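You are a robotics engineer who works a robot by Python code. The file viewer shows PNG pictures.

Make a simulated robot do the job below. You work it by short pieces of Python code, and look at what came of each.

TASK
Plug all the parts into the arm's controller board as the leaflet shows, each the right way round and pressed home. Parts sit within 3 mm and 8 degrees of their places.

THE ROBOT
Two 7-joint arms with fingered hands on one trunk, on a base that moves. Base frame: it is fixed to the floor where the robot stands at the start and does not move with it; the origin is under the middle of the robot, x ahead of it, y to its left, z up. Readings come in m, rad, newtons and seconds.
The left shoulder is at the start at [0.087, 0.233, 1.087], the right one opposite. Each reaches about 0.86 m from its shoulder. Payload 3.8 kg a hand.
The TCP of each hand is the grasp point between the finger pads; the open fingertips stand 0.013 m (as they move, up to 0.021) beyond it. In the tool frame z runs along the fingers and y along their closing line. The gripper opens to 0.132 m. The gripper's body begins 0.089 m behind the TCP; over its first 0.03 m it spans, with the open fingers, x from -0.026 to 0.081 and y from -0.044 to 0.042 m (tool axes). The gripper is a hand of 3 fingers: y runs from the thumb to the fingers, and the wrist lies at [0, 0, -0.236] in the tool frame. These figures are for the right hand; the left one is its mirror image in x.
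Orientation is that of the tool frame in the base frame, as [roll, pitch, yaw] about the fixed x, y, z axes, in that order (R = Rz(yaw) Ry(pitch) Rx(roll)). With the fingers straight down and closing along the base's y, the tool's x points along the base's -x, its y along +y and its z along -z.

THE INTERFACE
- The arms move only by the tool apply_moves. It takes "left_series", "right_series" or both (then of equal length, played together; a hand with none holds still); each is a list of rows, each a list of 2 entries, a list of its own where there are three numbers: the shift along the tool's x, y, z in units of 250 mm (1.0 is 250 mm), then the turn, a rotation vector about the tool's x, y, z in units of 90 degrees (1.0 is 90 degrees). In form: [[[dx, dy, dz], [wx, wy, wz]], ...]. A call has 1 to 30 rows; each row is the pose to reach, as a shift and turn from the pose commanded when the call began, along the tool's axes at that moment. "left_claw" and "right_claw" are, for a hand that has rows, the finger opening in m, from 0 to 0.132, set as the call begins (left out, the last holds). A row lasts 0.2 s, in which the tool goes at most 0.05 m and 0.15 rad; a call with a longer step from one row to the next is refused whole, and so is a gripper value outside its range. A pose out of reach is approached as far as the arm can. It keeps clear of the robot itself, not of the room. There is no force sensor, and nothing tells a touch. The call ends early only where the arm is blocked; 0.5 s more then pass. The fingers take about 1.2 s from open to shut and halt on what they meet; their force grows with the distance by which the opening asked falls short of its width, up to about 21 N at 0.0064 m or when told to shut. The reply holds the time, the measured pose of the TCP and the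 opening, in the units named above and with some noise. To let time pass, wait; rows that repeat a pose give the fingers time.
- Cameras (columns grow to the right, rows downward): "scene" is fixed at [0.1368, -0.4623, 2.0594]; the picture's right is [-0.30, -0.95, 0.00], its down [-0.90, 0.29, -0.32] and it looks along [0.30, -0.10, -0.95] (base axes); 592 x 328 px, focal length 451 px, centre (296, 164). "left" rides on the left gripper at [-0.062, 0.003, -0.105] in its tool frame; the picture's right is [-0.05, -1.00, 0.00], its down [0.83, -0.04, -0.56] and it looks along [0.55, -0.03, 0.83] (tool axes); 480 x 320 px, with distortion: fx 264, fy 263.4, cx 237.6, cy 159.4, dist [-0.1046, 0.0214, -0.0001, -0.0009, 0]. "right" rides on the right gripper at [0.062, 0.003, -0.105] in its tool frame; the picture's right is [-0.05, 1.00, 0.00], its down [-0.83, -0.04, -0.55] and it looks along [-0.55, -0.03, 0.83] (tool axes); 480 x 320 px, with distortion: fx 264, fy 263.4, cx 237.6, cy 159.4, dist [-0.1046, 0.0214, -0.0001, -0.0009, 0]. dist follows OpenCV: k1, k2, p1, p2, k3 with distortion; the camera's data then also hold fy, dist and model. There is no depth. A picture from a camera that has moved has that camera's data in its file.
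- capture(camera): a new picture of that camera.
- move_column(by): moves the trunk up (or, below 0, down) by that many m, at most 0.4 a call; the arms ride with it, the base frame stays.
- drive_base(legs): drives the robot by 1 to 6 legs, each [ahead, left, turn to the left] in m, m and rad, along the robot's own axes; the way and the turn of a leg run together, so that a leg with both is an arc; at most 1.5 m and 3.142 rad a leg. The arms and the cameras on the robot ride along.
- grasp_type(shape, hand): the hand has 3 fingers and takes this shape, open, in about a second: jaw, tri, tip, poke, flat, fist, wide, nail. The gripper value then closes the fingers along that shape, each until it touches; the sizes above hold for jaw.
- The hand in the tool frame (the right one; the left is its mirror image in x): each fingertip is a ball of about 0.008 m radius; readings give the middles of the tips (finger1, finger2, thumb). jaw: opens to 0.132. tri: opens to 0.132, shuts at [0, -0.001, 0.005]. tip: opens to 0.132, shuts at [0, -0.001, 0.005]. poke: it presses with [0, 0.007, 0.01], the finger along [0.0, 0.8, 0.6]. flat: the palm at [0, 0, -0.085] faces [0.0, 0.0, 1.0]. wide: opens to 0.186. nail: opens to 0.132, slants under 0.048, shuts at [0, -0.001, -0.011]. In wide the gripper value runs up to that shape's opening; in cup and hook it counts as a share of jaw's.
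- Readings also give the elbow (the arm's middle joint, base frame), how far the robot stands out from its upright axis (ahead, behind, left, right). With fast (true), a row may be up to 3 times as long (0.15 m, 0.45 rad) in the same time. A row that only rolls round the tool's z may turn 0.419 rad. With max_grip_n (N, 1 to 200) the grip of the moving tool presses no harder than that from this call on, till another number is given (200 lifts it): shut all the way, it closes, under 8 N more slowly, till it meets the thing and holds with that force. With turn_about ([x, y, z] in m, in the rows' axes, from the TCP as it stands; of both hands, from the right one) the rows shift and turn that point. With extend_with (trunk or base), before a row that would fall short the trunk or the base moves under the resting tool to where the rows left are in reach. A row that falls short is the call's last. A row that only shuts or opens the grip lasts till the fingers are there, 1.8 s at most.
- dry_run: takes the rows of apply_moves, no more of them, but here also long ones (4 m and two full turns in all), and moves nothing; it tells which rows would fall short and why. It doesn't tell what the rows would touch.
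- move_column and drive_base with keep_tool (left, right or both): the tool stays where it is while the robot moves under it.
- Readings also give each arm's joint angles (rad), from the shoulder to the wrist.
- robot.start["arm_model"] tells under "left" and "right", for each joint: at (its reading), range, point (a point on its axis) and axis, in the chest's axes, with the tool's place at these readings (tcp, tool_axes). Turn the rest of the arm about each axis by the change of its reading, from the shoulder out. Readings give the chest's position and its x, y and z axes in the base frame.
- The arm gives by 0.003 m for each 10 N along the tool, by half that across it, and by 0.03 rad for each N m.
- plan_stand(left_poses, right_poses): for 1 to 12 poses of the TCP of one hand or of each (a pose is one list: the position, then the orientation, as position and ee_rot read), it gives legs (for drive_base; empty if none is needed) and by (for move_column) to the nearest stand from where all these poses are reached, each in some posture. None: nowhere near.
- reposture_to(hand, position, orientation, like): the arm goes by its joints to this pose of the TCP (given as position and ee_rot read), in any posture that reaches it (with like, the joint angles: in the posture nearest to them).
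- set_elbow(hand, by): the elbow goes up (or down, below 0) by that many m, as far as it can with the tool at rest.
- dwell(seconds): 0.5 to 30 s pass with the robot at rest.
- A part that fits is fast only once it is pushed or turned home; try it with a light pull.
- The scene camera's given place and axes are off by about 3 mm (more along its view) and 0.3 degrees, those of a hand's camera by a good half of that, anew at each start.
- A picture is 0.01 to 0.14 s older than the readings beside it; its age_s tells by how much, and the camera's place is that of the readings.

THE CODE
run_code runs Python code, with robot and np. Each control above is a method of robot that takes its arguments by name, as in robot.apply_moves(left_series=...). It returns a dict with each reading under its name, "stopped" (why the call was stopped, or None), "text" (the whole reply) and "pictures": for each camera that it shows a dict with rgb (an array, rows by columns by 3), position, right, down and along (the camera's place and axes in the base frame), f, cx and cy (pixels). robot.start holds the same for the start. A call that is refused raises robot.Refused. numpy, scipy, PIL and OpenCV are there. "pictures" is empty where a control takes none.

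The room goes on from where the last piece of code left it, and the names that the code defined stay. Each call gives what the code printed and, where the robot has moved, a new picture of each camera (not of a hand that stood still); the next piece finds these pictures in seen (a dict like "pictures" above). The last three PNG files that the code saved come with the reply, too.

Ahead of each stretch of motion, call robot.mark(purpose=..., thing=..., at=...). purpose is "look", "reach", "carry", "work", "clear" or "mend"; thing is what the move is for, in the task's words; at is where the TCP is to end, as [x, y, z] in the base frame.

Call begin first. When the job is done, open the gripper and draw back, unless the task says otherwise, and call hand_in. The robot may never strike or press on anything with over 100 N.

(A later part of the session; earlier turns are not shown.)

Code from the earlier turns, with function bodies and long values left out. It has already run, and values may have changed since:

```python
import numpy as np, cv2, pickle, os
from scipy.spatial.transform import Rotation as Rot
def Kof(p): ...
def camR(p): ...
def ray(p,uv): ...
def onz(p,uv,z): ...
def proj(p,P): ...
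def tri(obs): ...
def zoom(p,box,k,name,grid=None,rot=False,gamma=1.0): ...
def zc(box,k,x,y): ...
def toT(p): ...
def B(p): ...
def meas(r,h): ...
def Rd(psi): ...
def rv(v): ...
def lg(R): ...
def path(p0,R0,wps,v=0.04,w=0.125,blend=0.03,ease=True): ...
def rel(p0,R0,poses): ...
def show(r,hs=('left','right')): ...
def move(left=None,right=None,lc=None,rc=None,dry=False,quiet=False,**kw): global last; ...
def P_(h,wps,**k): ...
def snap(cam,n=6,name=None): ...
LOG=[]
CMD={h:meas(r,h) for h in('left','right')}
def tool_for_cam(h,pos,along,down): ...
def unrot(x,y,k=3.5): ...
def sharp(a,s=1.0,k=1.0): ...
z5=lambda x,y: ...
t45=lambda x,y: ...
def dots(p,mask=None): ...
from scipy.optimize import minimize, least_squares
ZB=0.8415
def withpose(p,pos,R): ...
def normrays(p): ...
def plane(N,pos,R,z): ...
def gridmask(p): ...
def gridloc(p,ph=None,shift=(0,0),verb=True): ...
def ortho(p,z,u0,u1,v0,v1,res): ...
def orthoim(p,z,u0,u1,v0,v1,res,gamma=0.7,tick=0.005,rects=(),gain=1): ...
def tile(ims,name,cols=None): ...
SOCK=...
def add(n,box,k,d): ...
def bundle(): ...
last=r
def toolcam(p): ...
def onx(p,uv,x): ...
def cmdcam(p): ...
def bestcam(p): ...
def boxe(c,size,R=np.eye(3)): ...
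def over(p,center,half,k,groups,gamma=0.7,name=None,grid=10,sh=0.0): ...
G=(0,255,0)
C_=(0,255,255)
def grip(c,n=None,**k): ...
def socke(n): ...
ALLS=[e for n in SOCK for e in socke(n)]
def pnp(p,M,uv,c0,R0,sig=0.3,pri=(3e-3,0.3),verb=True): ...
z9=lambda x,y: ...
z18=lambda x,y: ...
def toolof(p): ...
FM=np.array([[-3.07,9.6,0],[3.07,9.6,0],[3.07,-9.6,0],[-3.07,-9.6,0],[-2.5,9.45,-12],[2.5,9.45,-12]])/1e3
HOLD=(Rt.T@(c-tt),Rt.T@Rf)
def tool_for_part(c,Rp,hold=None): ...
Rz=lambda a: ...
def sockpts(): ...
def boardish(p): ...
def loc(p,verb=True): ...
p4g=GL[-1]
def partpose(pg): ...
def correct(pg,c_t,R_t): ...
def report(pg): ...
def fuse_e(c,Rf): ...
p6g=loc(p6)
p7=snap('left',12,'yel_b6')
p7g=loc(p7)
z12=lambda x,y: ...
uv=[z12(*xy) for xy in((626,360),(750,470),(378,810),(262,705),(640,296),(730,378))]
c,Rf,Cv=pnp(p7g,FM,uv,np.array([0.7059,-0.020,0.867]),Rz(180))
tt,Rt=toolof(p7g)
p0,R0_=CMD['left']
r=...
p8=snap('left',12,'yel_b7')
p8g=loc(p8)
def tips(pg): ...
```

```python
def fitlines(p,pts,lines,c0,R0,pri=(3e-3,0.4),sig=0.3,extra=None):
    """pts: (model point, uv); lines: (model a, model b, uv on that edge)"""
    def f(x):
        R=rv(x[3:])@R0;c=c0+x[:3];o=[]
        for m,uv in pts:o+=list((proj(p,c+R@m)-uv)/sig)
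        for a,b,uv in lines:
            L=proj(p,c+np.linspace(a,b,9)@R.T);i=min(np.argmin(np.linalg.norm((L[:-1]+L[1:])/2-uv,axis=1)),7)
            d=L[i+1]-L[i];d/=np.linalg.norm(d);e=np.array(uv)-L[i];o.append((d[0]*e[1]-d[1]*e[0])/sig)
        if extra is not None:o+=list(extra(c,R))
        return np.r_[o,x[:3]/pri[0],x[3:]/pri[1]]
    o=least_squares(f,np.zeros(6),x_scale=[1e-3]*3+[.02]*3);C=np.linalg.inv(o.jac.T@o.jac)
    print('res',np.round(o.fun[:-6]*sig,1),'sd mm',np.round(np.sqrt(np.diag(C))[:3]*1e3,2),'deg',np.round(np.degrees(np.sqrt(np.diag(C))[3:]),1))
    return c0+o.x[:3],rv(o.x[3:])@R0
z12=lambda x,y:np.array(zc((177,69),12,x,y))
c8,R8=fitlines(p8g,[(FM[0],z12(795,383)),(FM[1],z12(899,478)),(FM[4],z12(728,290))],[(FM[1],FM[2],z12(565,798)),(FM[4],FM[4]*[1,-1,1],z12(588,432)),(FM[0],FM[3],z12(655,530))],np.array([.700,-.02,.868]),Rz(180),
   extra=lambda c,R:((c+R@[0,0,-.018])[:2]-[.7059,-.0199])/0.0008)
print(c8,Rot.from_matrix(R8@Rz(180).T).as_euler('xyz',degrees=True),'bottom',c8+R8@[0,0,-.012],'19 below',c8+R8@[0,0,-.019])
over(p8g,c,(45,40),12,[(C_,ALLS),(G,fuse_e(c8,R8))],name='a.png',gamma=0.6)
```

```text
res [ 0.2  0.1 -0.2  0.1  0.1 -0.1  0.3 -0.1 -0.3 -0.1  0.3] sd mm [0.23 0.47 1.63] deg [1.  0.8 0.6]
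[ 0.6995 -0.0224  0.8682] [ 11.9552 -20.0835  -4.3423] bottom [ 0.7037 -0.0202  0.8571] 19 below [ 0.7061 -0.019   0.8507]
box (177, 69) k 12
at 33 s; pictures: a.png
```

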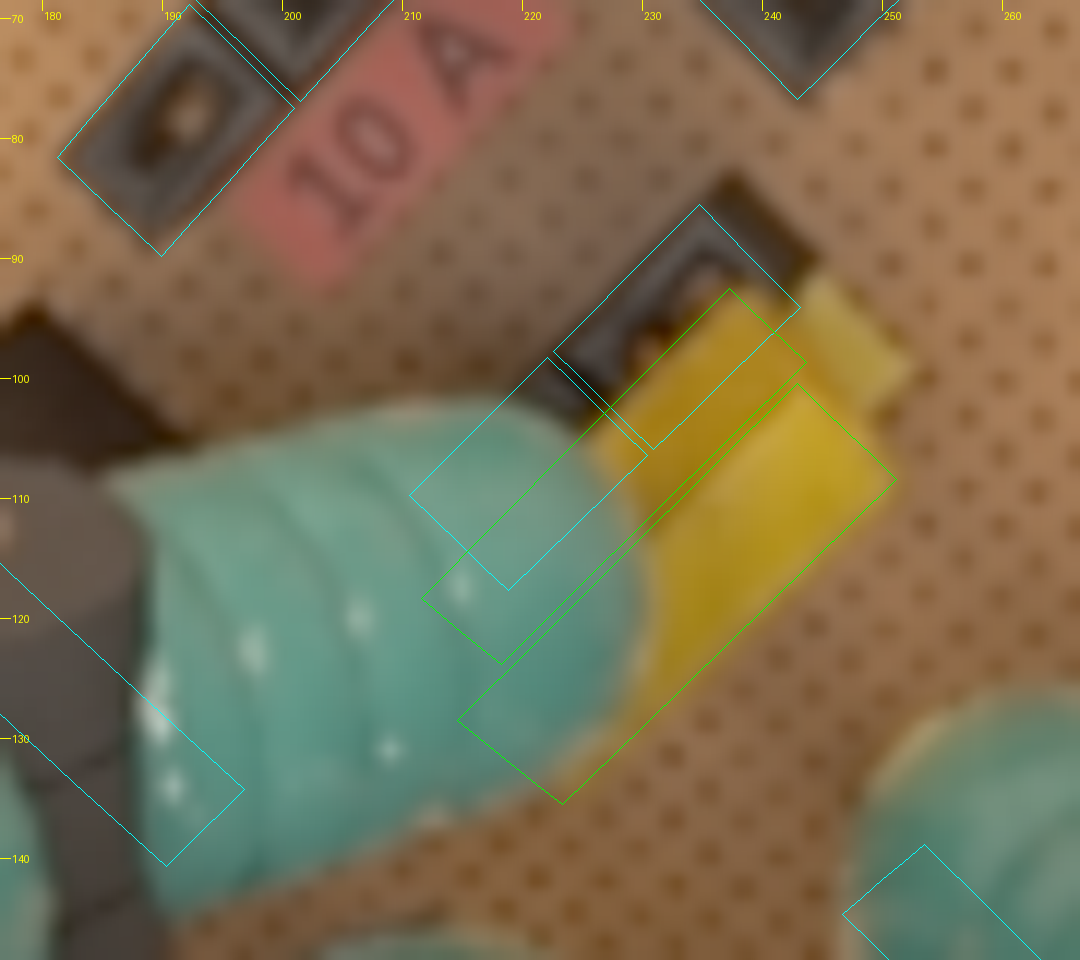

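```python
lib4 = r'''
def tips_at(gap):
    """tip middles (f1,f2,thumb) in the tool frame for a given y distance between thumb and fingers"""
    m=-0.0011
    return np.array([[-0.012,m+gap/2,0.0049],[0.012,m+gap/2,0.0049],[0,m-gap/2,0.0036]])
def hand_balls(T):
    out=[]
    for i,t in enumerate(T):
        if i<2: d1=np.array([0,0.0150,-0.0165]);d2=np.array([0,0.0108,-0.0330])
        else:   d1=np.array([0,-0.0105,-0.0196]);d2=np.array([0,-0.0186,-0.0272])
        out.append((t,0.008,i))
        for s in np.linspace(.15,.85,6):out.append((t+d1*s,0.0078,i))
        for dx in(-.002,.002):out.append((t+d1+[dx,0,0],0.009,i))
        for s in np.linspace(.2,.8,5):out.append((t+d1+d2*s,0.0087,i))
        out.append((t+d1+d2,0.012,i))
    return out
def boxsd(P,c,size,R=None):
    """c = middle of top face"""
    Q=P-c
    if R is not None:Q=Q@R
    Q=Q+[0,0,size[2]/2];d=np.abs(Q)-np.array(size)/2
    return np.linalg.norm(np.maximum(d,0),axis=1)+np.minimum(d.max(1),0)
def clear(pose,T,obs,n=3):
    b=hand_balls(T);P=np.array([x[0] for x in b])@pose[1].T+pose[0];r=np.array([x[1] for x in b]);res=[]
    for k,o in obs.items():
        d=boxsd(P,*o)-r;i=d.argmin();res.append((round(float(d[i])*1e3,1),k,'f1 f2 th'.split()[b[i][2]]))
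    return sorted(res)[:n]
def pinch_frame(gap,finger):
    """pinch middle and axes in the tool frame: n from thumb to finger, up, t"""
    T=tips_at(gap);a=T[finger]-T[2];c=(T[finger]+T[2])/2;n=a/np.linalg.norm(a)
    up=np.array([0,0,-1.]);up-=n*(n@up);up/=np.linalg.norm(up)
    return c,np.c_[n,np.cross(up,n),up]
def pinch_pose(c,n,up,gap,finger,tilt):
    """tilt>0 lifts the spare finger"""
    n=np.array(n,float);n/=np.linalg.norm(n);up=np.array(up,float);up=up-n*(n@up);up/=np.linalg.norm(up)
    ct,F=pinch_frame(gap,finger);sp=tips_at(gap)[1-finger]-ct;sg=np.sign(sp@F[:,1])
    W=np.c_[n,np.cross(up,n),up]@rv([np.radians(tilt)*sg,0,0]);R=W@F.T
    return np.array(c)-R@ct,R
def gap_for(w,pen=0.0035): return float(np.sqrt((0.016+w-pen)**2-0.012**2))
def psi_of(R): return round(float(np.degrees(np.arctan2(R[1,1],R[0,1]))),1)
'''
open('lib4.py','w').write(lib4);exec(lib4)
OB={'board':(np.array([.695,.047,ZB]),(.19,.235,.02))}
for n in SOCK:
    z=0.8643 if n=='oled' else 0.850
    for i,(u,v,a,b) in enumerate(SOCK[n]):OB[n+str(i)]=(np.array([u/1e3,v/1e3,z]),(a/1e3,b/1e3,z-ZB))
OBx={k:v for k,v in OB.items() if not k.startswith('yel')}
def Tshut(f):
    T=tips_at(0.0125);T[1-f,1]-=0.003;return T
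print('check with the earlier contact',clear(toolof(p6g),Tshut(0),OBx))
for tl_ in(10,20,25,30):
    P=pinch_pose([.7059,-.0199,.857],[1,0,0],[0,0,1],0.0125,0,tl_)
    print(tl_,psi_of(P[1]),'seated',clear(P,Tshut(0),OB),'open',clear(P,tips_at(0.021),OB))
    P=pinch_pose(c8+R8@[0,0,-.005],-R8[:,0],R8[:,2],0.0125,0,tl_)
    print('   leaning',P[1][:,2],clear(P,tips_at(0.030),dict(OB,fuse=(c8,(.006,.019,.012),R8))))
```

```text
check with the earlier contact [(0.4, 'oled0', 'f2'), (6.6, 'oled1', 'f1'), (8.9, 'red1', 'f1')]
10 43.1 seated [(-1.5, 'oled0', 'f2'), (0.9, 'yel0', 'f1'), (0.9, 'yel1', 'f1')] open [(-5.6, 'oled0', 'f2'), (2.4, 'red0', 'f1'), (2.6, 'yel1', 'th')]
   leaning [ 0.415   0.3424 -0.8429] [(1.6, 'oled0', 'f2'), (4.0, 'fuse', 'th'), (5.8, '5V0', 'th')]
20 41.3 seated [(0.5, 'oled0', 'f2'), (0.9, 'yel0', 'f1'), (0.9, 'yel1', 'f1')] open [(-4.0, 'oled0', 'f2'), (2.4, 'yel1', 'th'), (2.7, 'red0', 'f1')]
   leaning [ 0.3997  0.4989 -0.7689] [(3.9, '5V1', 'th'), (4.0, 'fuse', 'th'), (5.0, 'oled0', 'f2')]
25 40.1 seated [(0.9, 'yel0', 'f1'), (0.9, 'yel1', 'f1'), (1.4, 'oled0', 'f2')] open [(-3.1, 'oled0', 'f2'), (2.2, 'yel1', 'th'), (2.6, 'yel0', 'th')]
   leaning [ 0.3883  0.5717 -0.7227] [(2.4, '5V1', 'th'), (4.0, 'fuse', 'th'), (5.0, '5V0', 'th')]
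30 38.5 seated [(0.9, 'yel0', 'f1'), (0.9, 'yel1', 'f1'), (2.4, 'oled0', 'f2')] open [(-2.7, 'oled0', 'f2'), (2.1, 'yel1', 'th'), (2.4, 'yel0', 'th')]
   leaning [ 0.3745  0.6402 -0.6708] [(0.5, '5V1', 'th'), (4.0, 'fuse', 'th'), (4.7, '5V0', 'th')]
at 33 s; pictures: none, as the robot has not moved
```

```python
def pathclear(pl,T,obs,off=np.zeros(3),p0=None):
    prev=p0 or CMD['left'];out=[]
    for p in pl:
        for s in(.33,.66,1):
            q=(prev[0]+(p[0]-prev[0])*s+off,prev[1]@rv(lg(prev[1].T@p[1])*s));out.append(clear(q,T,obs,1)[0])
        prev=p
    return min(out),out[-1]
for tl_ in(20,23):
    P=pinch_pose([.7059,-.0229,.8575],[1,0,0],[0,0,1],0.0125,0,tl_)
    print(tl_,'seated',clear(P,Tshut(0),OBx),'open',clear(P,tips_at(0.0205),OBx))
OFF=toolof(p8g)[0]-CMD['left'][0];OFF=np.array([.0017,-.0013,-.0004])
pc=c8+R8@[0,0.003,-.0045]
P=pinch_pose(pc,-R8[:,0],R8[:,2],0.0125,0,22);print(P,pc)
up=R8[:,2];p0,R0_=CMD['left']
pl=P_('left',[(p0+[0,0,0.004],None,0.01),(P[0]-OFF+up*0.017+[0,0,0.003],P[1]),(P[0]-OFF,None,0.007)],w=0.1)
obs=dict(OB,fuse=(c8,(.006,.019,.012),R8))
print(pathclear(pl,tips_at(0.030),obs,OFF),clear(P,tips_at(0.030),obs,4));r=move(left=pl,dry=True)
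```

```text
20 seated [(2.2, 'oled0', 'f2'), (4.5, 'red1', 'f1'), (4.9, 'red0', 'f1')] open [(-3.0, 'oled0', 'f2'), (3.2, 'red0', 'f1'), (3.2, 'red1', 'f1')]
23 seated [(2.8, 'oled0', 'f2'), (4.5, 'red1', 'f1'), (4.9, 'red0', 'f1')] open [(-2.2, 'oled0', 'f2'), (3.3, 'red0', 'f1'), (3.3, 'red1', 'f1')]
(array([ 0.6956, -0.0221,  0.868 ]), array([[-0.7225,  0.5671,  0.3955],
       [ 0.684 ,  0.5028,  0.5286],
       [ 0.1009,  0.6524, -0.7512]])) [ 0.701  -0.0245  0.8634]
((2.1, 'fuse', 'f2'), (2.1, 'fuse', 'f2')) [(2.1, 'fuse', 'f2'), (2.2, '5V1', 'th'), (5.3, 'board', 'th'), (6.2, 'oled0', 'f2')]
11 rows; every row is in reach
left fingertips at the last pose, as now bent (base frame): [[0.681, -0.206, 0.872], [0.669, -0.186, 0.874], [0.658, -0.205, 0.857]]
at 33 s; pictures: scene
```

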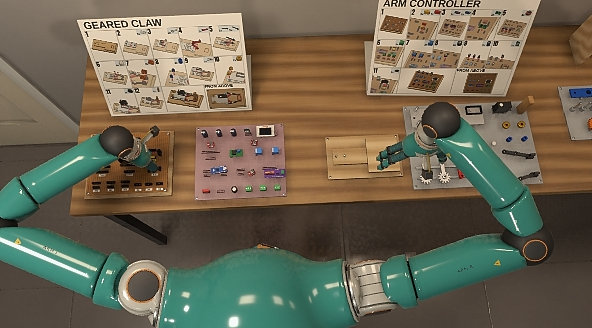

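```python
pc=c8+R8@[0,0.002,-.0045]
P=pinch_pose(pc,-R8[:,0],R8[:,2],0.0125,0,22)
pl=P_('left',[(p0+[0,0,0.005],None,0.01),(P[0]-OFF+up*0.017+[0,0,0.003],P[1]),(P[0]-OFF,None,0.007)],w=0.1)
print(pathclear(pl,tips_at(0.030),obs,OFF),[clear(P,tips_at(g_),{'fuse':obs['fuse']},1) for g_ in(.026,.022)])
robot.mark(purpose='mend',thing='yellow fuse',at=B(P[0]-OFF))
r=move(left=pl,lc=0.014)
p9=snap('left',12,'yel_b8');p9g=loc(p9);tips(p9g)
over(p9g,c8,(55,50),10,[(C_,ALLS),(G,fuse_e(c8,R8))],name='a.png',gamma=0.6)
```

```text
((2.7, '5V1', 'th'), (2.7, '5V1', 'th')) [[(1.7, 'fuse', 'f2')], [(0.4, 'fuse', 'f2')]]
t 35.6 stopped None chest [0.1853, -0.3896, 1.0748]
left T [ 0.6934 -0.019   0.8693] err mm [-0.6  0.9  0.7] rot err deg [-0.03  0.02 -0.06] open 0.0145 q [2.014, 1.342, -1.648, 2.409, -2.077, 1.808, -0.85]
cell 1 -1 cost 0.203 next 0.222 | tool-cmd mm [ 1.25 -1.2  -0.22] deg [-0.05  0.14  0.  ]
tips [[714.0, -19.5, 872.5], [697.1, -2.1, 875.6], [687.5, -27.5, 855.1]]
box (178, 87) k 10
at 36 s; pictures: scene, left, a.png
```

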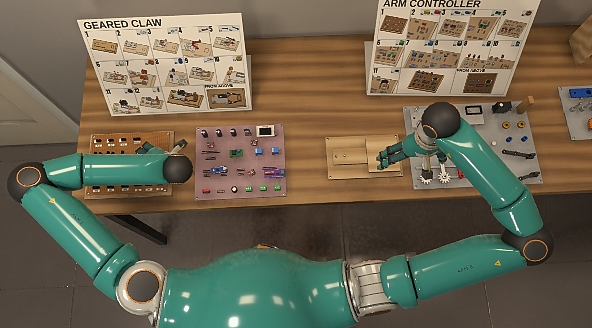

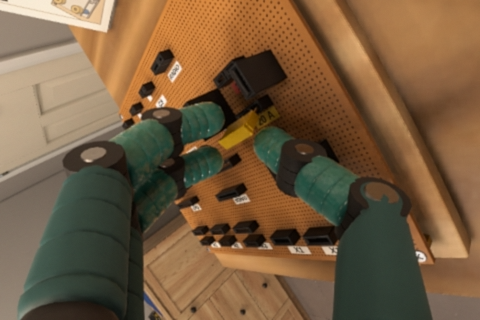

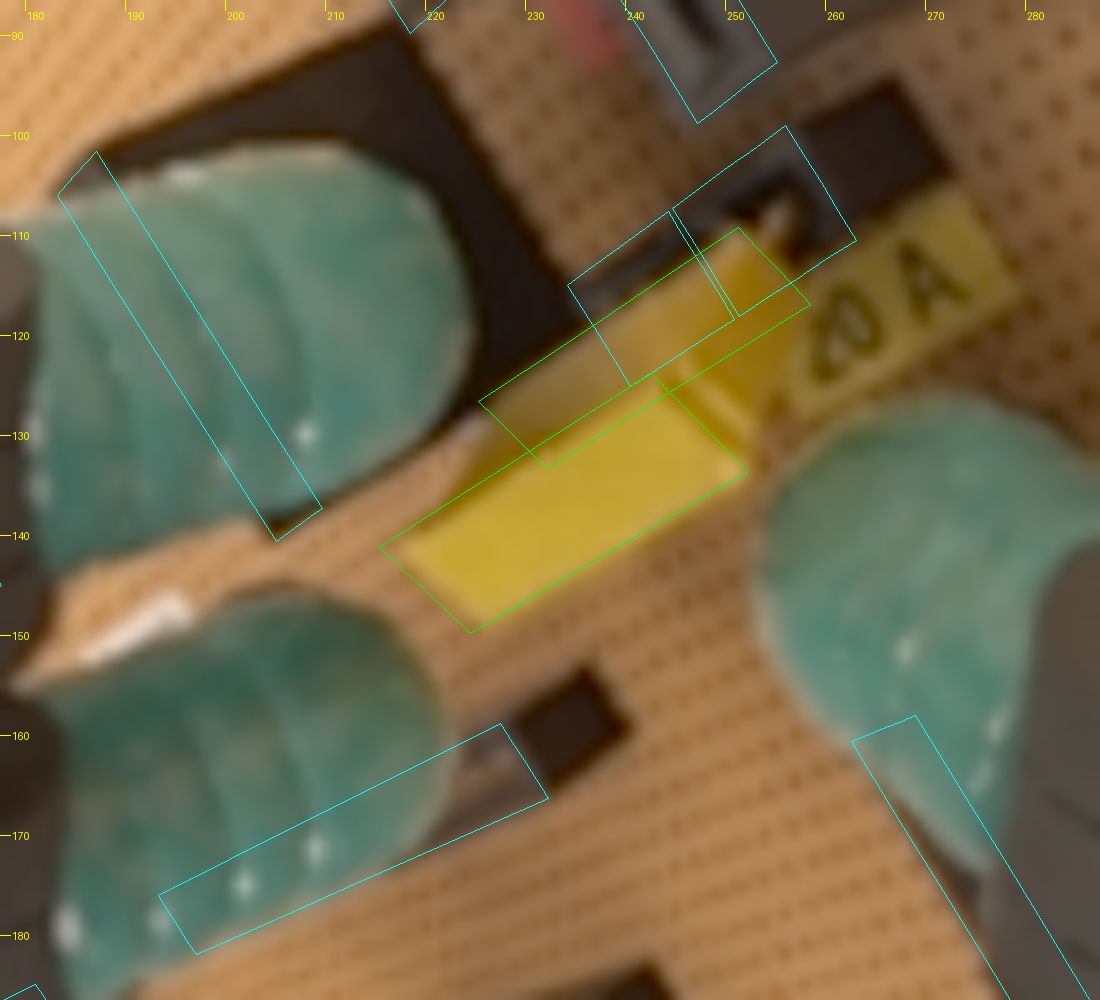

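```python
z10=lambda x,y:np.array(zc((178,87),10,x,y))
uv9=[z10(*xy) for xy in((655,377),(748,470),(478,628),(392,548),(740,228),(808,298))]
c9,R9,_=pnp(p9g,FM,uv9,c8,R8);print(c9,Rot.from_matrix(R9@Rz(180).T).as_euler('xyz',degrees=True))
print('two-view corners',[np.round(tri([(p8g,z12(*a)),(p9g,b)])[0]*1e3,1) for a,b in(((795,383),uv9[0]),((899,478),uv9[1]),((728,290),uv9[4]))],np.round((c9+FM[[0,1,4]]@R9.T)*1e3,1))
r=grip(0.0,10)
p10=snap('left',16,'yel_b9');p10g=loc(p10);tips(p10g)
over(p10g,c8,(42,38),14,[(C_,ALLS),(G,fuse_e(c9,R9)[:4])],name='a.png',gamma=0.6,grid=5)
```

```text
res px [-0.1 -0.   0.2  0.   0.2  0.  -0.2 -0.1 -0.3 -0.1  0.2  0.2] sd mm [0.07 0.59 0.51] sd deg [0.6 0.6 0.5]
[ 0.6993 -0.0209  0.8666] [ 11.254  -21.5762  -4.1924]
two-view corners [array([702.2, -31.9, 867.1]), array([696.6, -31.7, 865.3]), array([706. , -29.5, 856. ])] [[702.2 -30.5 866. ]
 [696.5 -30.1 863.7]
 [706.1 -28.3 854.9]]
t 36.7 stopped None chest [0.1853, -0.3896, 1.0747]
left T [ 0.6933 -0.0193  0.8692] err mm [-0.7  0.5  0.6] rot err deg [-0.06 -0.03 -0.06] open 0.0 q [2.014, 1.342, -1.646, 2.409, -2.077, 1.808, -0.85]
tips [[-0.0113, 0.0086, 0.0057], [0.012, 0.0064, 0.0049], [0.0009, -0.0081, 0.0038]]
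cell 1 -1 cost 0.179 next 0.199 | tool-cmd mm [ 1.01 -1.58 -0.37] deg [-0.06  0.13 -0.02]
tips [[710.2, -21.8, 868.3], [691.8, -7.4, 869.9], [691.2, -22.9, 860.1]]
box (190, 99) k 14
at 37 s; pictures: scene, left, a.png
```

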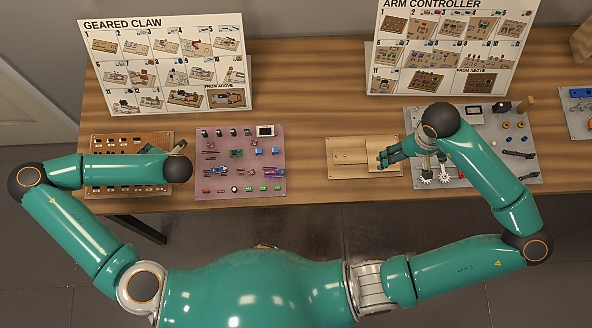

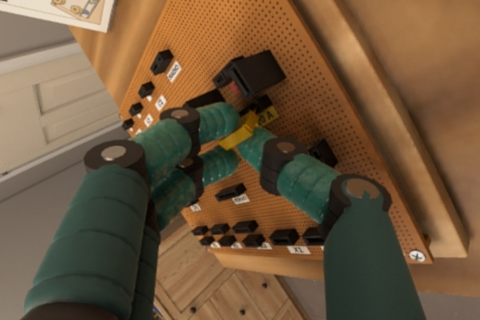

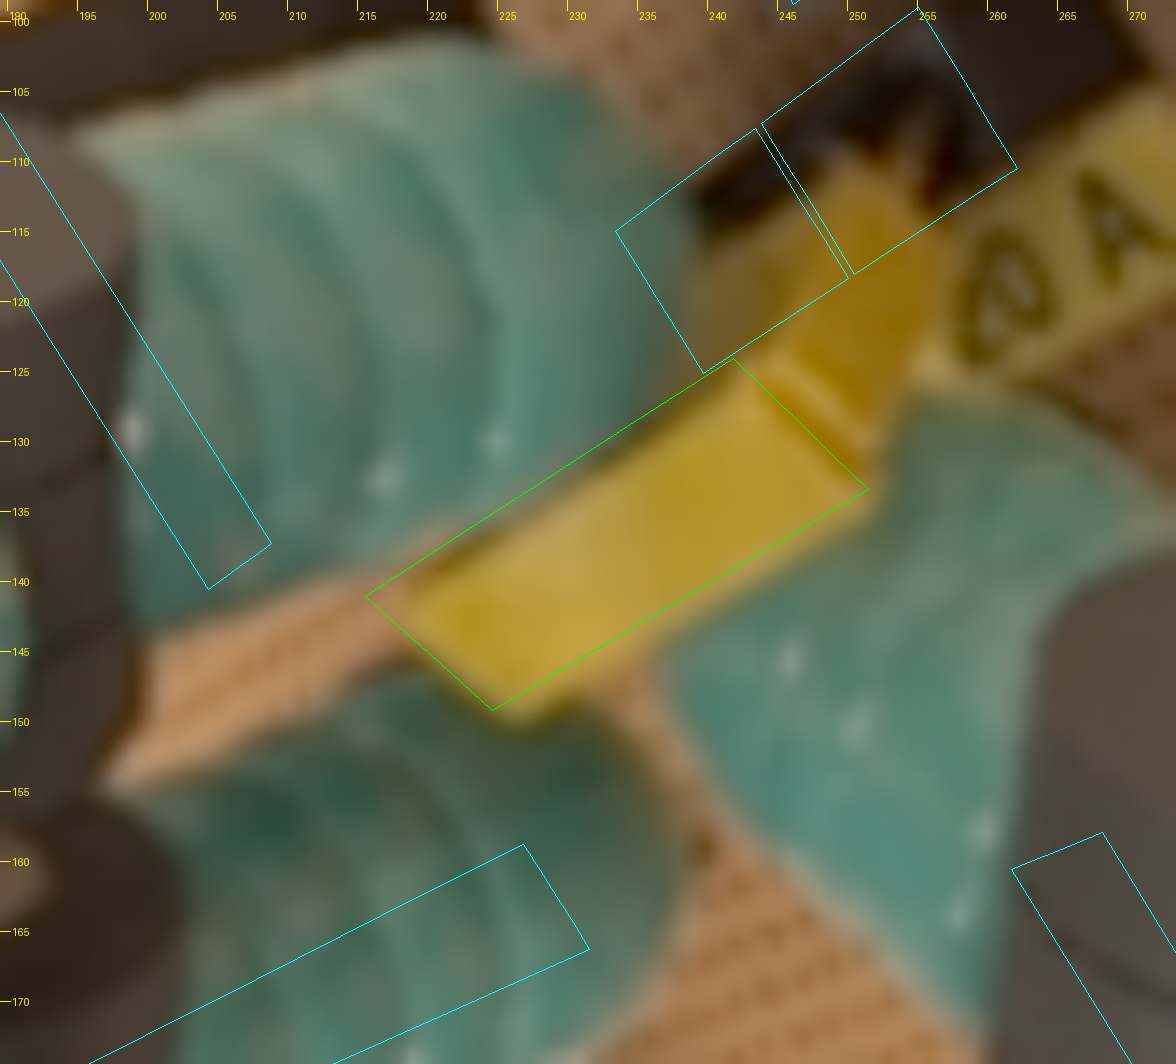

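```python
z14=lambda x,y:np.array(zc((190,99),14,x,y))
uv=[z14(*xy) for xy in((742,378),(874,507),(520,728),(398,612),(862,165),(958,262))]
c10,R10=fitlines(p10g,list(zip(FM,uv)),[],c9,R9,extra=lambda c,R:[(c[2]-.8674)/0.0004])
print(c10,Rot.from_matrix(R10@Rz(180).T).as_euler('xyz',degrees=True),c10+R10@[0,0,-.019])
def sethold(pg,c,R):
    global HOLD
    tt,Rt=toolof(pg);HOLD=(Rt.T@(c-tt),Rt.T@R)
sethold(p10g,c10,R10)
piv=c10+R10@[0,0,-.019];goal=np.array([.7059,-.0199,piv[2]-0.0005]);wps=[]
for s_ in np.linspace(.25,1,4):
    Rp=rv(lg(Rz(180)@R10.T)*s_)@R10;wps.append(correct(p10g,piv+(goal-piv)*s_+Rp@[0,0,.019],Rp))
robot.mark(purpose='work',thing='yellow fuse',at=B(wps[-1][0]))
r=move(left=P_('left',wps,w=0.07))
p11=snap('left',16,'yel_b10');p11g=loc(p11);tips(p11g);c,Rf=report(p11g)
over(p11g,c,(42,38),12,[(C_,ALLS),(G,fuse_e(c,Rf))],name='a.png',gamma=0.6,grid=5)
```

```text
res [-0.4  0.1  0.2 -0.   0.  -0.  -0.6  0.4 -0.1 -0.3  0.6 -0.  -0.6] sd mm [0.07 0.37 0.32] deg [0.6 0.6 0.5]
[ 0.6985 -0.021   0.8666] [  8.6345 -22.2536  -1.997 ] [ 0.7057 -0.0184  0.8492]
t 38.8 stopped None chest [0.1863, -0.3915, 1.0737]
left T [ 0.7027 -0.0178  0.8712] err mm [0.5 0.6 0.3] rot err deg [-0.08 -0.1   0.05] open 0.0 q [2.065, 1.374, -1.59, 2.108, -1.665, 1.691, -1.274]
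cell 1 -1 cost 0.127 next 0.150 | tool-cmd mm [ 1.81 -1.35 -0.78] deg [0.01 0.02 0.02]
tips [[717.3, -21.5, 863.6], [700.5, -7.1, 871.5], [699.7, -21.6, 864.8]]
part [706.7  -19.67 867.31] [  -0.1    0.1 -180. ]
box (191, 100) k 12
at 39 s; pictures: scene, left, a.png
```

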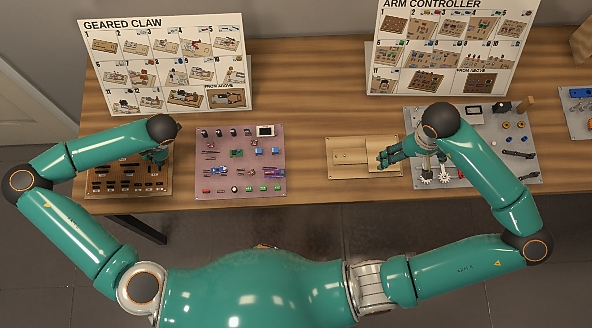

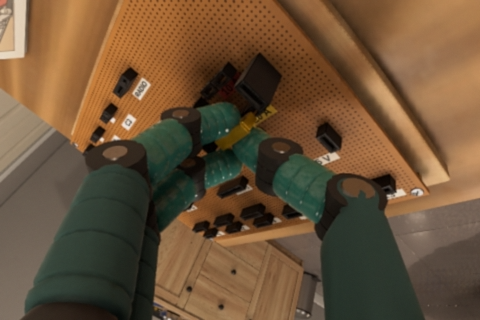

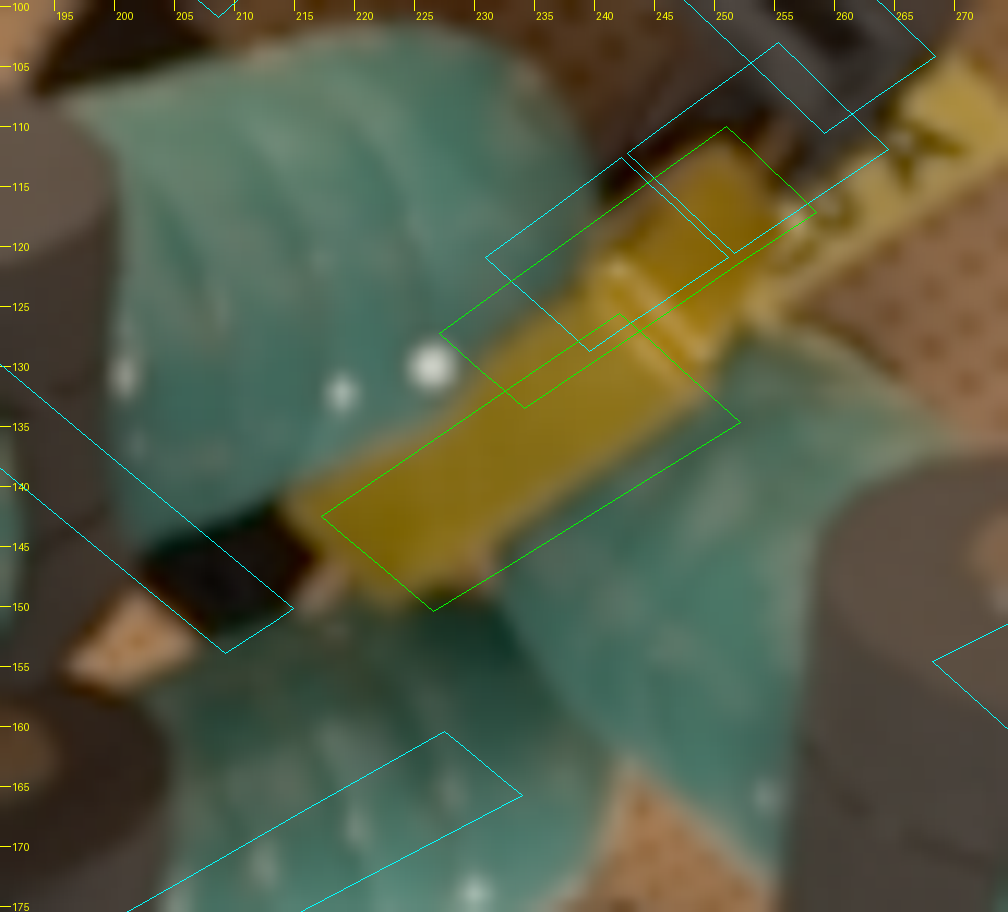

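```python
z12=lambda x,y:np.array(zc((191,100),12,x,y))
uv=[z12(*xy) for xy in((590,292),(706,398),(385,610),(275,497),(715,132),(797,212))]
c11,R11=fitlines(p11g,list(zip(FM,uv)),[],c,Rf,extra=lambda c,R:np.r_[((c+R@[0,0,-.019])[:2]-[.7059,-.0199])/0.0008])
print(c11,Rot.from_matrix(R11@Rz(180).T).as_euler('xyz',degrees=True),c11+R11@[0,0,-.019])
sethold(p11g,c11,R11)
t1=correct(p11g,[.7059,-.0199,c11[2]-0.0005],Rz(180));t2=correct(p11g,[.7059,-.0199,.8605],Rz(180))
print(t1[0]-CMD['left'][0],np.degrees(lg(t1[1]@CMD['left'][1].T)))
T_=np.array(last['left_fingertips']);print(clear((t2[0]+toolof(p11g)[0]-CMD['left'][0]+[0,0,.0015],t2[1]),T_,OBx))
```

```text
res [ 0.1 -0.6 -0.   0.7  0.  -0.3  0.3  0.2 -0.3 -0.6  0.   0.6  0.4  0.2] sd mm [0.17 0.41 0.43] deg [0.5 0.6 0.4]
[ 0.7086 -0.0202  0.8685] [ 2.3923  5.2596 -0.9489] [ 0.7069 -0.0194  0.8496]
[-0.0029  0.0003 -0.0009] [-2.4341 -5.239   1.0579]
[(1.9, 'oled0', 'f2'), (4.4, 'red1', 'f1'), (4.5, 'red0', 'f1')]
at 39 s; pictures: none, as the robot has not moved
```

```python
robot.mark(purpose='work',thing='yellow fuse',at=B(t2[0]))
r=move(left=P_('left',[t1,(t2[0],t2[1],0.003)],v=0.003,w=0.05))
p12=snap('left',16,'yel_b11');p12g=loc(p12);tips(p12g);c,Rf=report(p12g)
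over(p12g,c,(42,38),12,[(C_,ALLS),(G,fuse_e(np.array([.7059,-.0199,.862]),np.eye(3)))],name='a.png',gamma=0.6,grid=5)
```

```text
t 40.5 stopped None chest [0.186, -0.3916, 1.0738]
left T [ 0.6997 -0.0194  0.8666] err mm [ 0.4 -1.3  4.1] rot err deg [-0.02 -0.27  0.01] open 0.0 q [2.039, 1.426, -1.578, 2.19, -1.738, 1.628, -1.19]
cell 1 -1 cost 0.127 next 0.150 | tool-cmd mm [ 2.21 -2.27  2.3 ] deg [ 0.08 -0.17  0.02]
tips [[715.4, -22.1, 859.6], [695.6, -8.6, 866.0], [698.4, -21.7, 860.3]]
part [706.3  -20.82 863.59] [  -0.1    0.2 -180. ]
box (188, 99) k 12
at 41 s; pictures: scene, left, a.png
```

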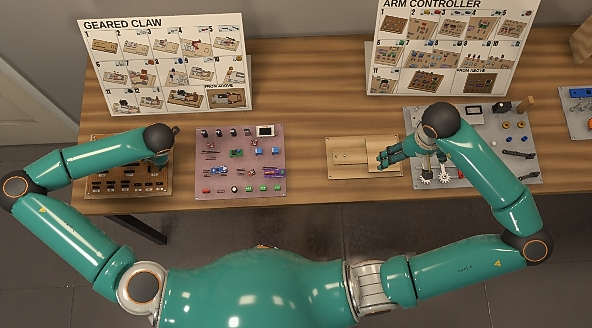

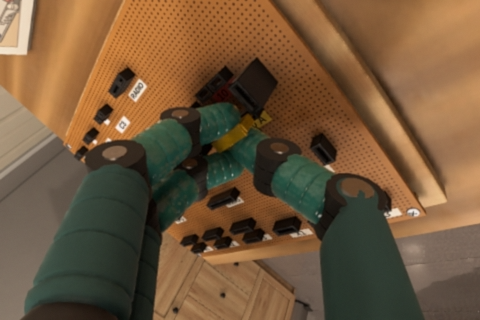

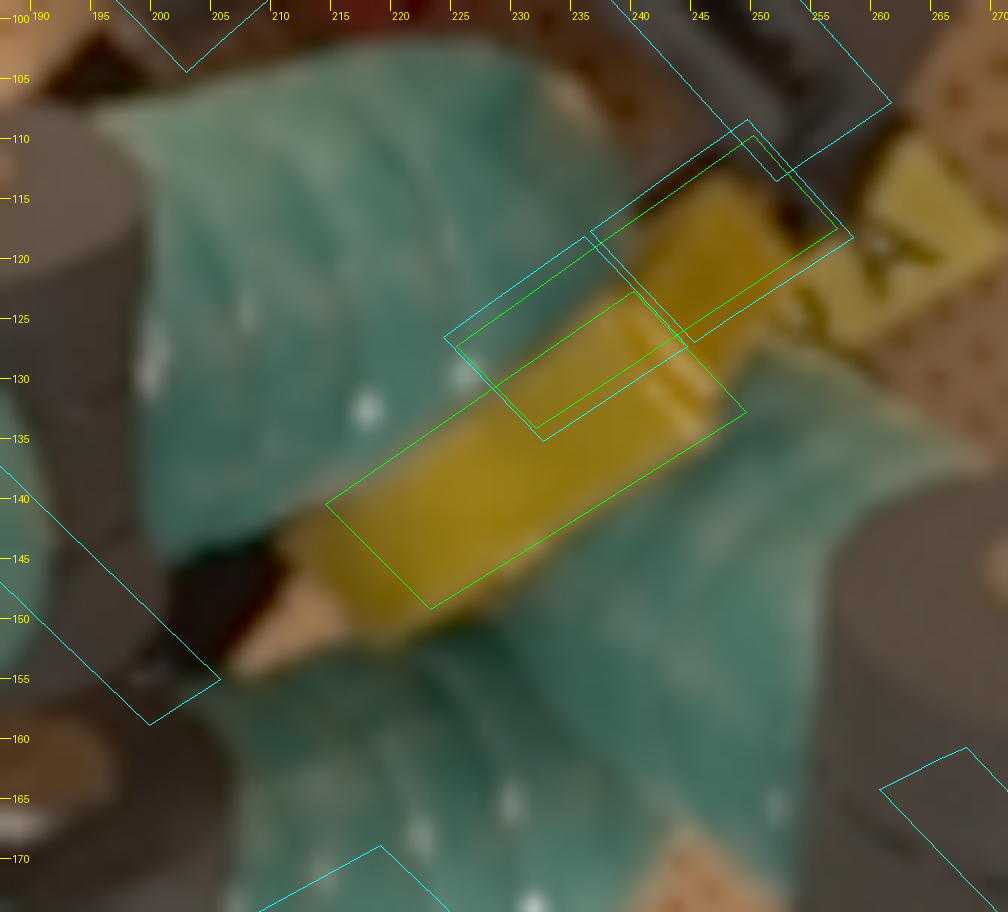

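```python
for L in LOG[-4:]:print(L['left_fingertips'],L['left_opening'])
print(clear(toolof(p12g),np.array(last['left_fingertips']),OBx))
z12=lambda x,y:np.array(zc((188,99),12,x,y))
uv=[z12(*xy) for xy in((597,316),(708,438),(380,650),(272,540),(718,172),(800,255))]
c12,R12=fitlines(p12g,list(zip(FM,uv)),[],c,Rf,extra=lambda c,R:np.r_[((c+R@[0,0,-.018])[:2]-[.7059,-.0199])/0.0005])
print(c12,Rot.from_matrix(R12@Rz(180).T).as_euler('xyz',degrees=True))
```

```text
[[-0.0121, 0.0142, 0.0051], [0.0123, 0.0154, 0.0053], [-0.0002, -0.0162, 0.0035]] 0.0145
[[-0.0113, 0.0086, 0.0057], [0.012, 0.0064, 0.0049], [0.0009, -0.0081, 0.0038]] 0.0
[[-0.0117, 0.007, 0.0061], [0.0116, 0.005, 0.0037], [0.0, -0.006, 0.0038]] 0.0
[[-0.0117, 0.007, 0.0061], [0.0126, 0.0033, 0.0024], [0.0004, -0.0046, 0.0031]] 0.0
[(4.9, 'oled0', 'f2'), (5.2, 'red1', 'f1'), (5.4, 'red0', 'f1')]
res [-0.1 -0.2  0.1  0.2  0.  -0.   0.1 -0.  -0.2 -0.5  0.1  0.6  0.3  0.2] sd mm [0.12 0.33 0.38] deg [0.5 0.6 0.4]
[ 0.7068 -0.0204  0.8655] [ 2.4467  1.4308 -0.2388]
at 41 s; pictures: none, as the robot has not moved
```

```python
p0,R0_=CMD['left'];OFF=np.array([.0019,-.0015,-.0007])
ta=toolof(p12g)[0]
rel0=ta-OFF
T_=tips_at(0.0225)
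hov=np.array([.7063,-.0201,.8655+0.008+0.004])-R0_@T_[0]-OFF
pl=[(rel0,R0_)]*2+path(rel0,R0_,[(np.r_[rel0[:2],hov[2]+0.002],None),(np.r_[rel0[:2],hov[2]+0.0045],None,0.003),(hov+[0,0,0.002],None),(hov,None,0.003)],v=0.008)
print(pathclear(pl[2:],T_,dict(OBx,fuse=(c12,(.006,.019,.012),R12)),OFF,p0=(rel0,R0_)))
robot.mark(purpose='work',thing='yellow fuse',at=B(hov-[0,0,0.012]))
r=move(left=pl,lc=0.006)
p13=snap('left',12,'yel_b12');p13g=loc(p13);Tw=tips(p13g)
over(p13g,c12,(42,38),10,[(C_,ALLS),(G,fuse_e(c12,R12))],name='a.png',gamma=0.6,grid=5)
```

```text
((-1.7, 'oled0', 'f2'), (4.0, 'fuse', 'f1'))
t 42.6 stopped None chest [0.1864, -0.3916, 1.0737]
left T [ 0.6875 -0.0186  0.8801] err mm [-0.8 -0.5 -1.2] rot err deg [ 0.15 -0.11  0.01] open 0.0068 q [2.061, 1.456, -1.552, 2.232, -1.698, 1.665, -1.187]
cell 1 -1 cost 0.153 next 0.182 | tool-cmd mm [ 1.73 -1.81 -0.65] deg [0.08 0.07 0.04]
tips [[706.7, -20.1, 877.2], [690.1, -3.6, 882.2], [682.2, -25.9, 873.2]]
box (182, 64) k 10
at 43 s; pictures: scene, left, a.png
```

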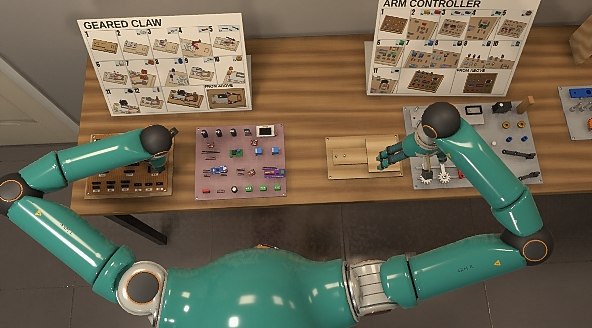

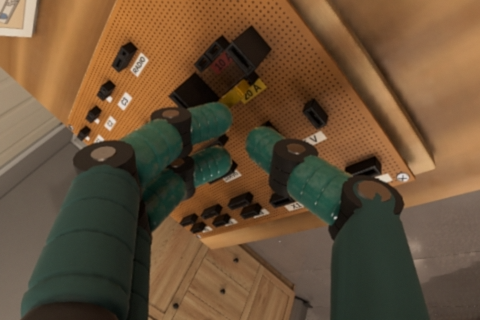

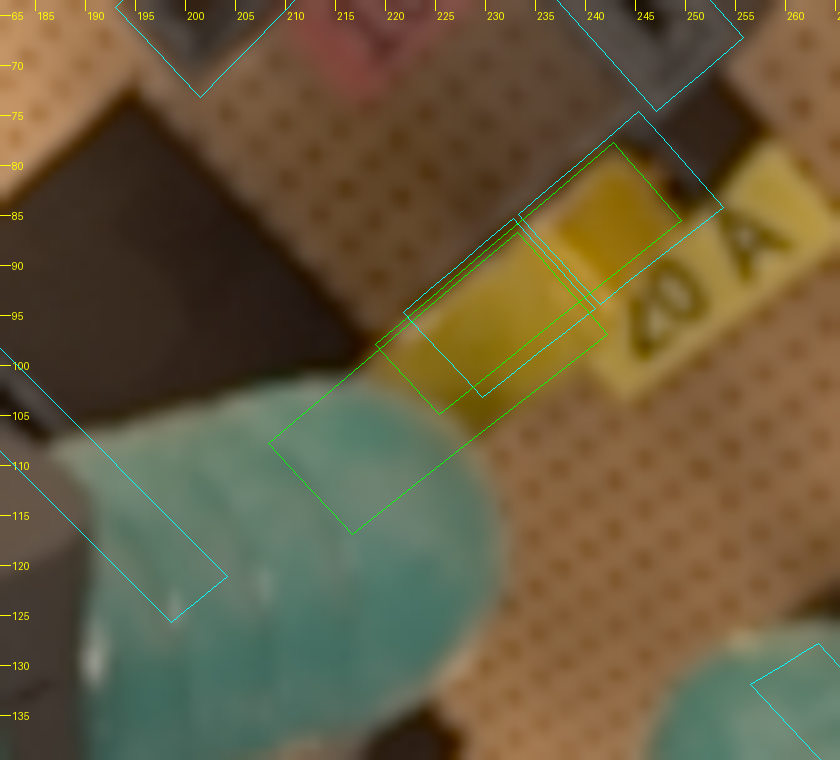

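```python
p0,R0_=CMD['left']
r=move(left=P_('left',[(p0+[-0.0006,0.0,-0.003],None),(p0+[-0.0006,0.0,-0.0145],None)],v=0.003),max_grip_n=200)
print(r['left_fingertips'])
p14=snap('left',12,'yel_b13');p14g=loc(p14);Tw=tips(p14g)
over(p14g,c12,(42,38),10,[(C_,ALLS),(G,fuse_e(np.array([.7059,-.0199,.862]),np.eye(3)))],name='a.png',gamma=0.6,grid=5)
```

```text
t 44.5 stopped None chest [0.1849, -0.3915, 1.0744]
left T [ 0.6894 -0.019   0.8775] err mm [ 1.8 -0.9 10.7] rot err deg [ 0.4  -1.6  -0.09] open 0.0086 q [2.047, 1.452, -1.552, 2.244, -1.735, 1.656, -1.162]
[[-0.0123, 0.015, 0.0049], [0.0117, 0.0105, 0.0047], [-0.0002, -0.0118, 0.0035]]
cell 1 0 cost 0.222 next 0.227 | tool-cmd mm [ 3.41 -0.94  6.61] deg [-0.37  0.03  0.67]
tips [[710.8, -16.6, 872.0], [691.0, -2.7, 874.8], [683.3, -25.1, 866.0]]
box (179, 73) k 10
at 44 s; pictures: scene, left, a.png
```

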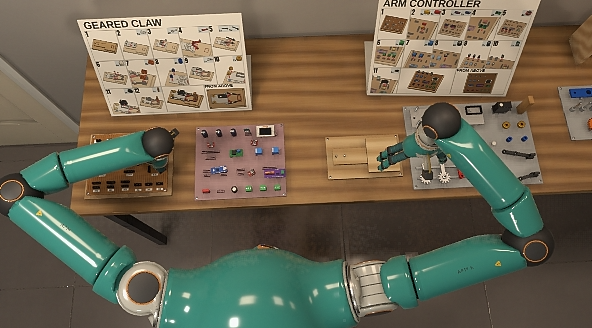

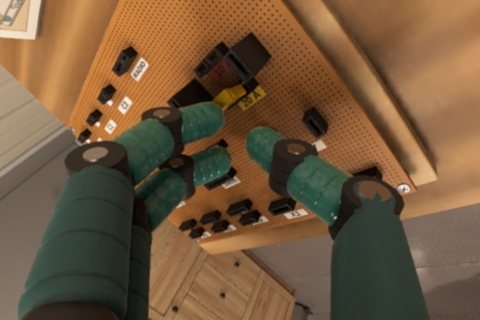

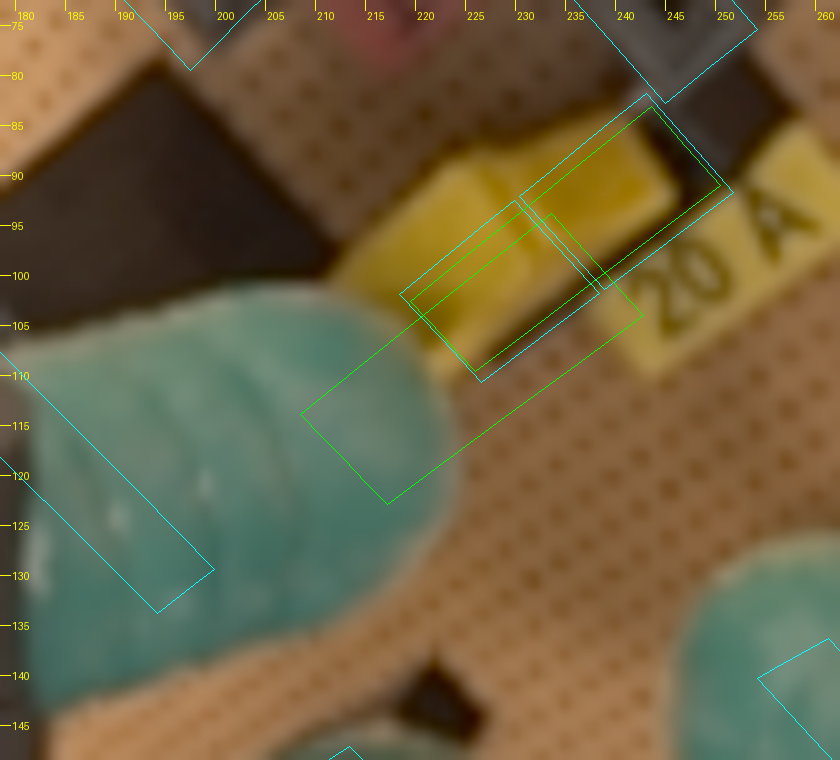

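```python
def bestcam(p):
    c=cmdcam(p);dv=np.linalg.norm(c['position']-p['position']);da=np.linalg.norm(lg(camR(p)@camR(c).T))
    w=0.4 if dv<0.003 and da<0.008 else 1.0
    return withpose(p,(1-w)*c['position']+w*p['position'],rv(w*lg(camR(p)@camR(c).T))@camR(c))
p14g=loc(p14);Tw=tips(p14g)
q=dict(p14g);q['rgb']=snap('left',24)['rgb']
over(q,(228,100),(28,26),20,[(C_,ALLS)],name='a.png',gamma=0.55,grid=5,sh=0.6)
q=dict(p12g);over(q,(245,122),(22,20),22,[(C_,ALLS)],name='b.png',gamma=0.5,grid=5,sh=0.6)
q=dict(p4g);over(q,(215,92),(24,22),20,[],name='c.png',gamma=0.55,grid=5,sh=0.8)
```

```text
cell 1 -1 cost 0.158 next 0.181 | tool-cmd mm [ 3.65 -2.67  9.84] deg [ 0.39 -1.47  0.07]
tips [[711.1, -18.5, 875.7], [691.4, -4.4, 878.3], [683.7, -26.7, 868.9]]
box (200, 74) k 20
box (223, 102) k 22
box (191, 70) k 20
at 44 s; pictures: a.png, b.png, c.png
```

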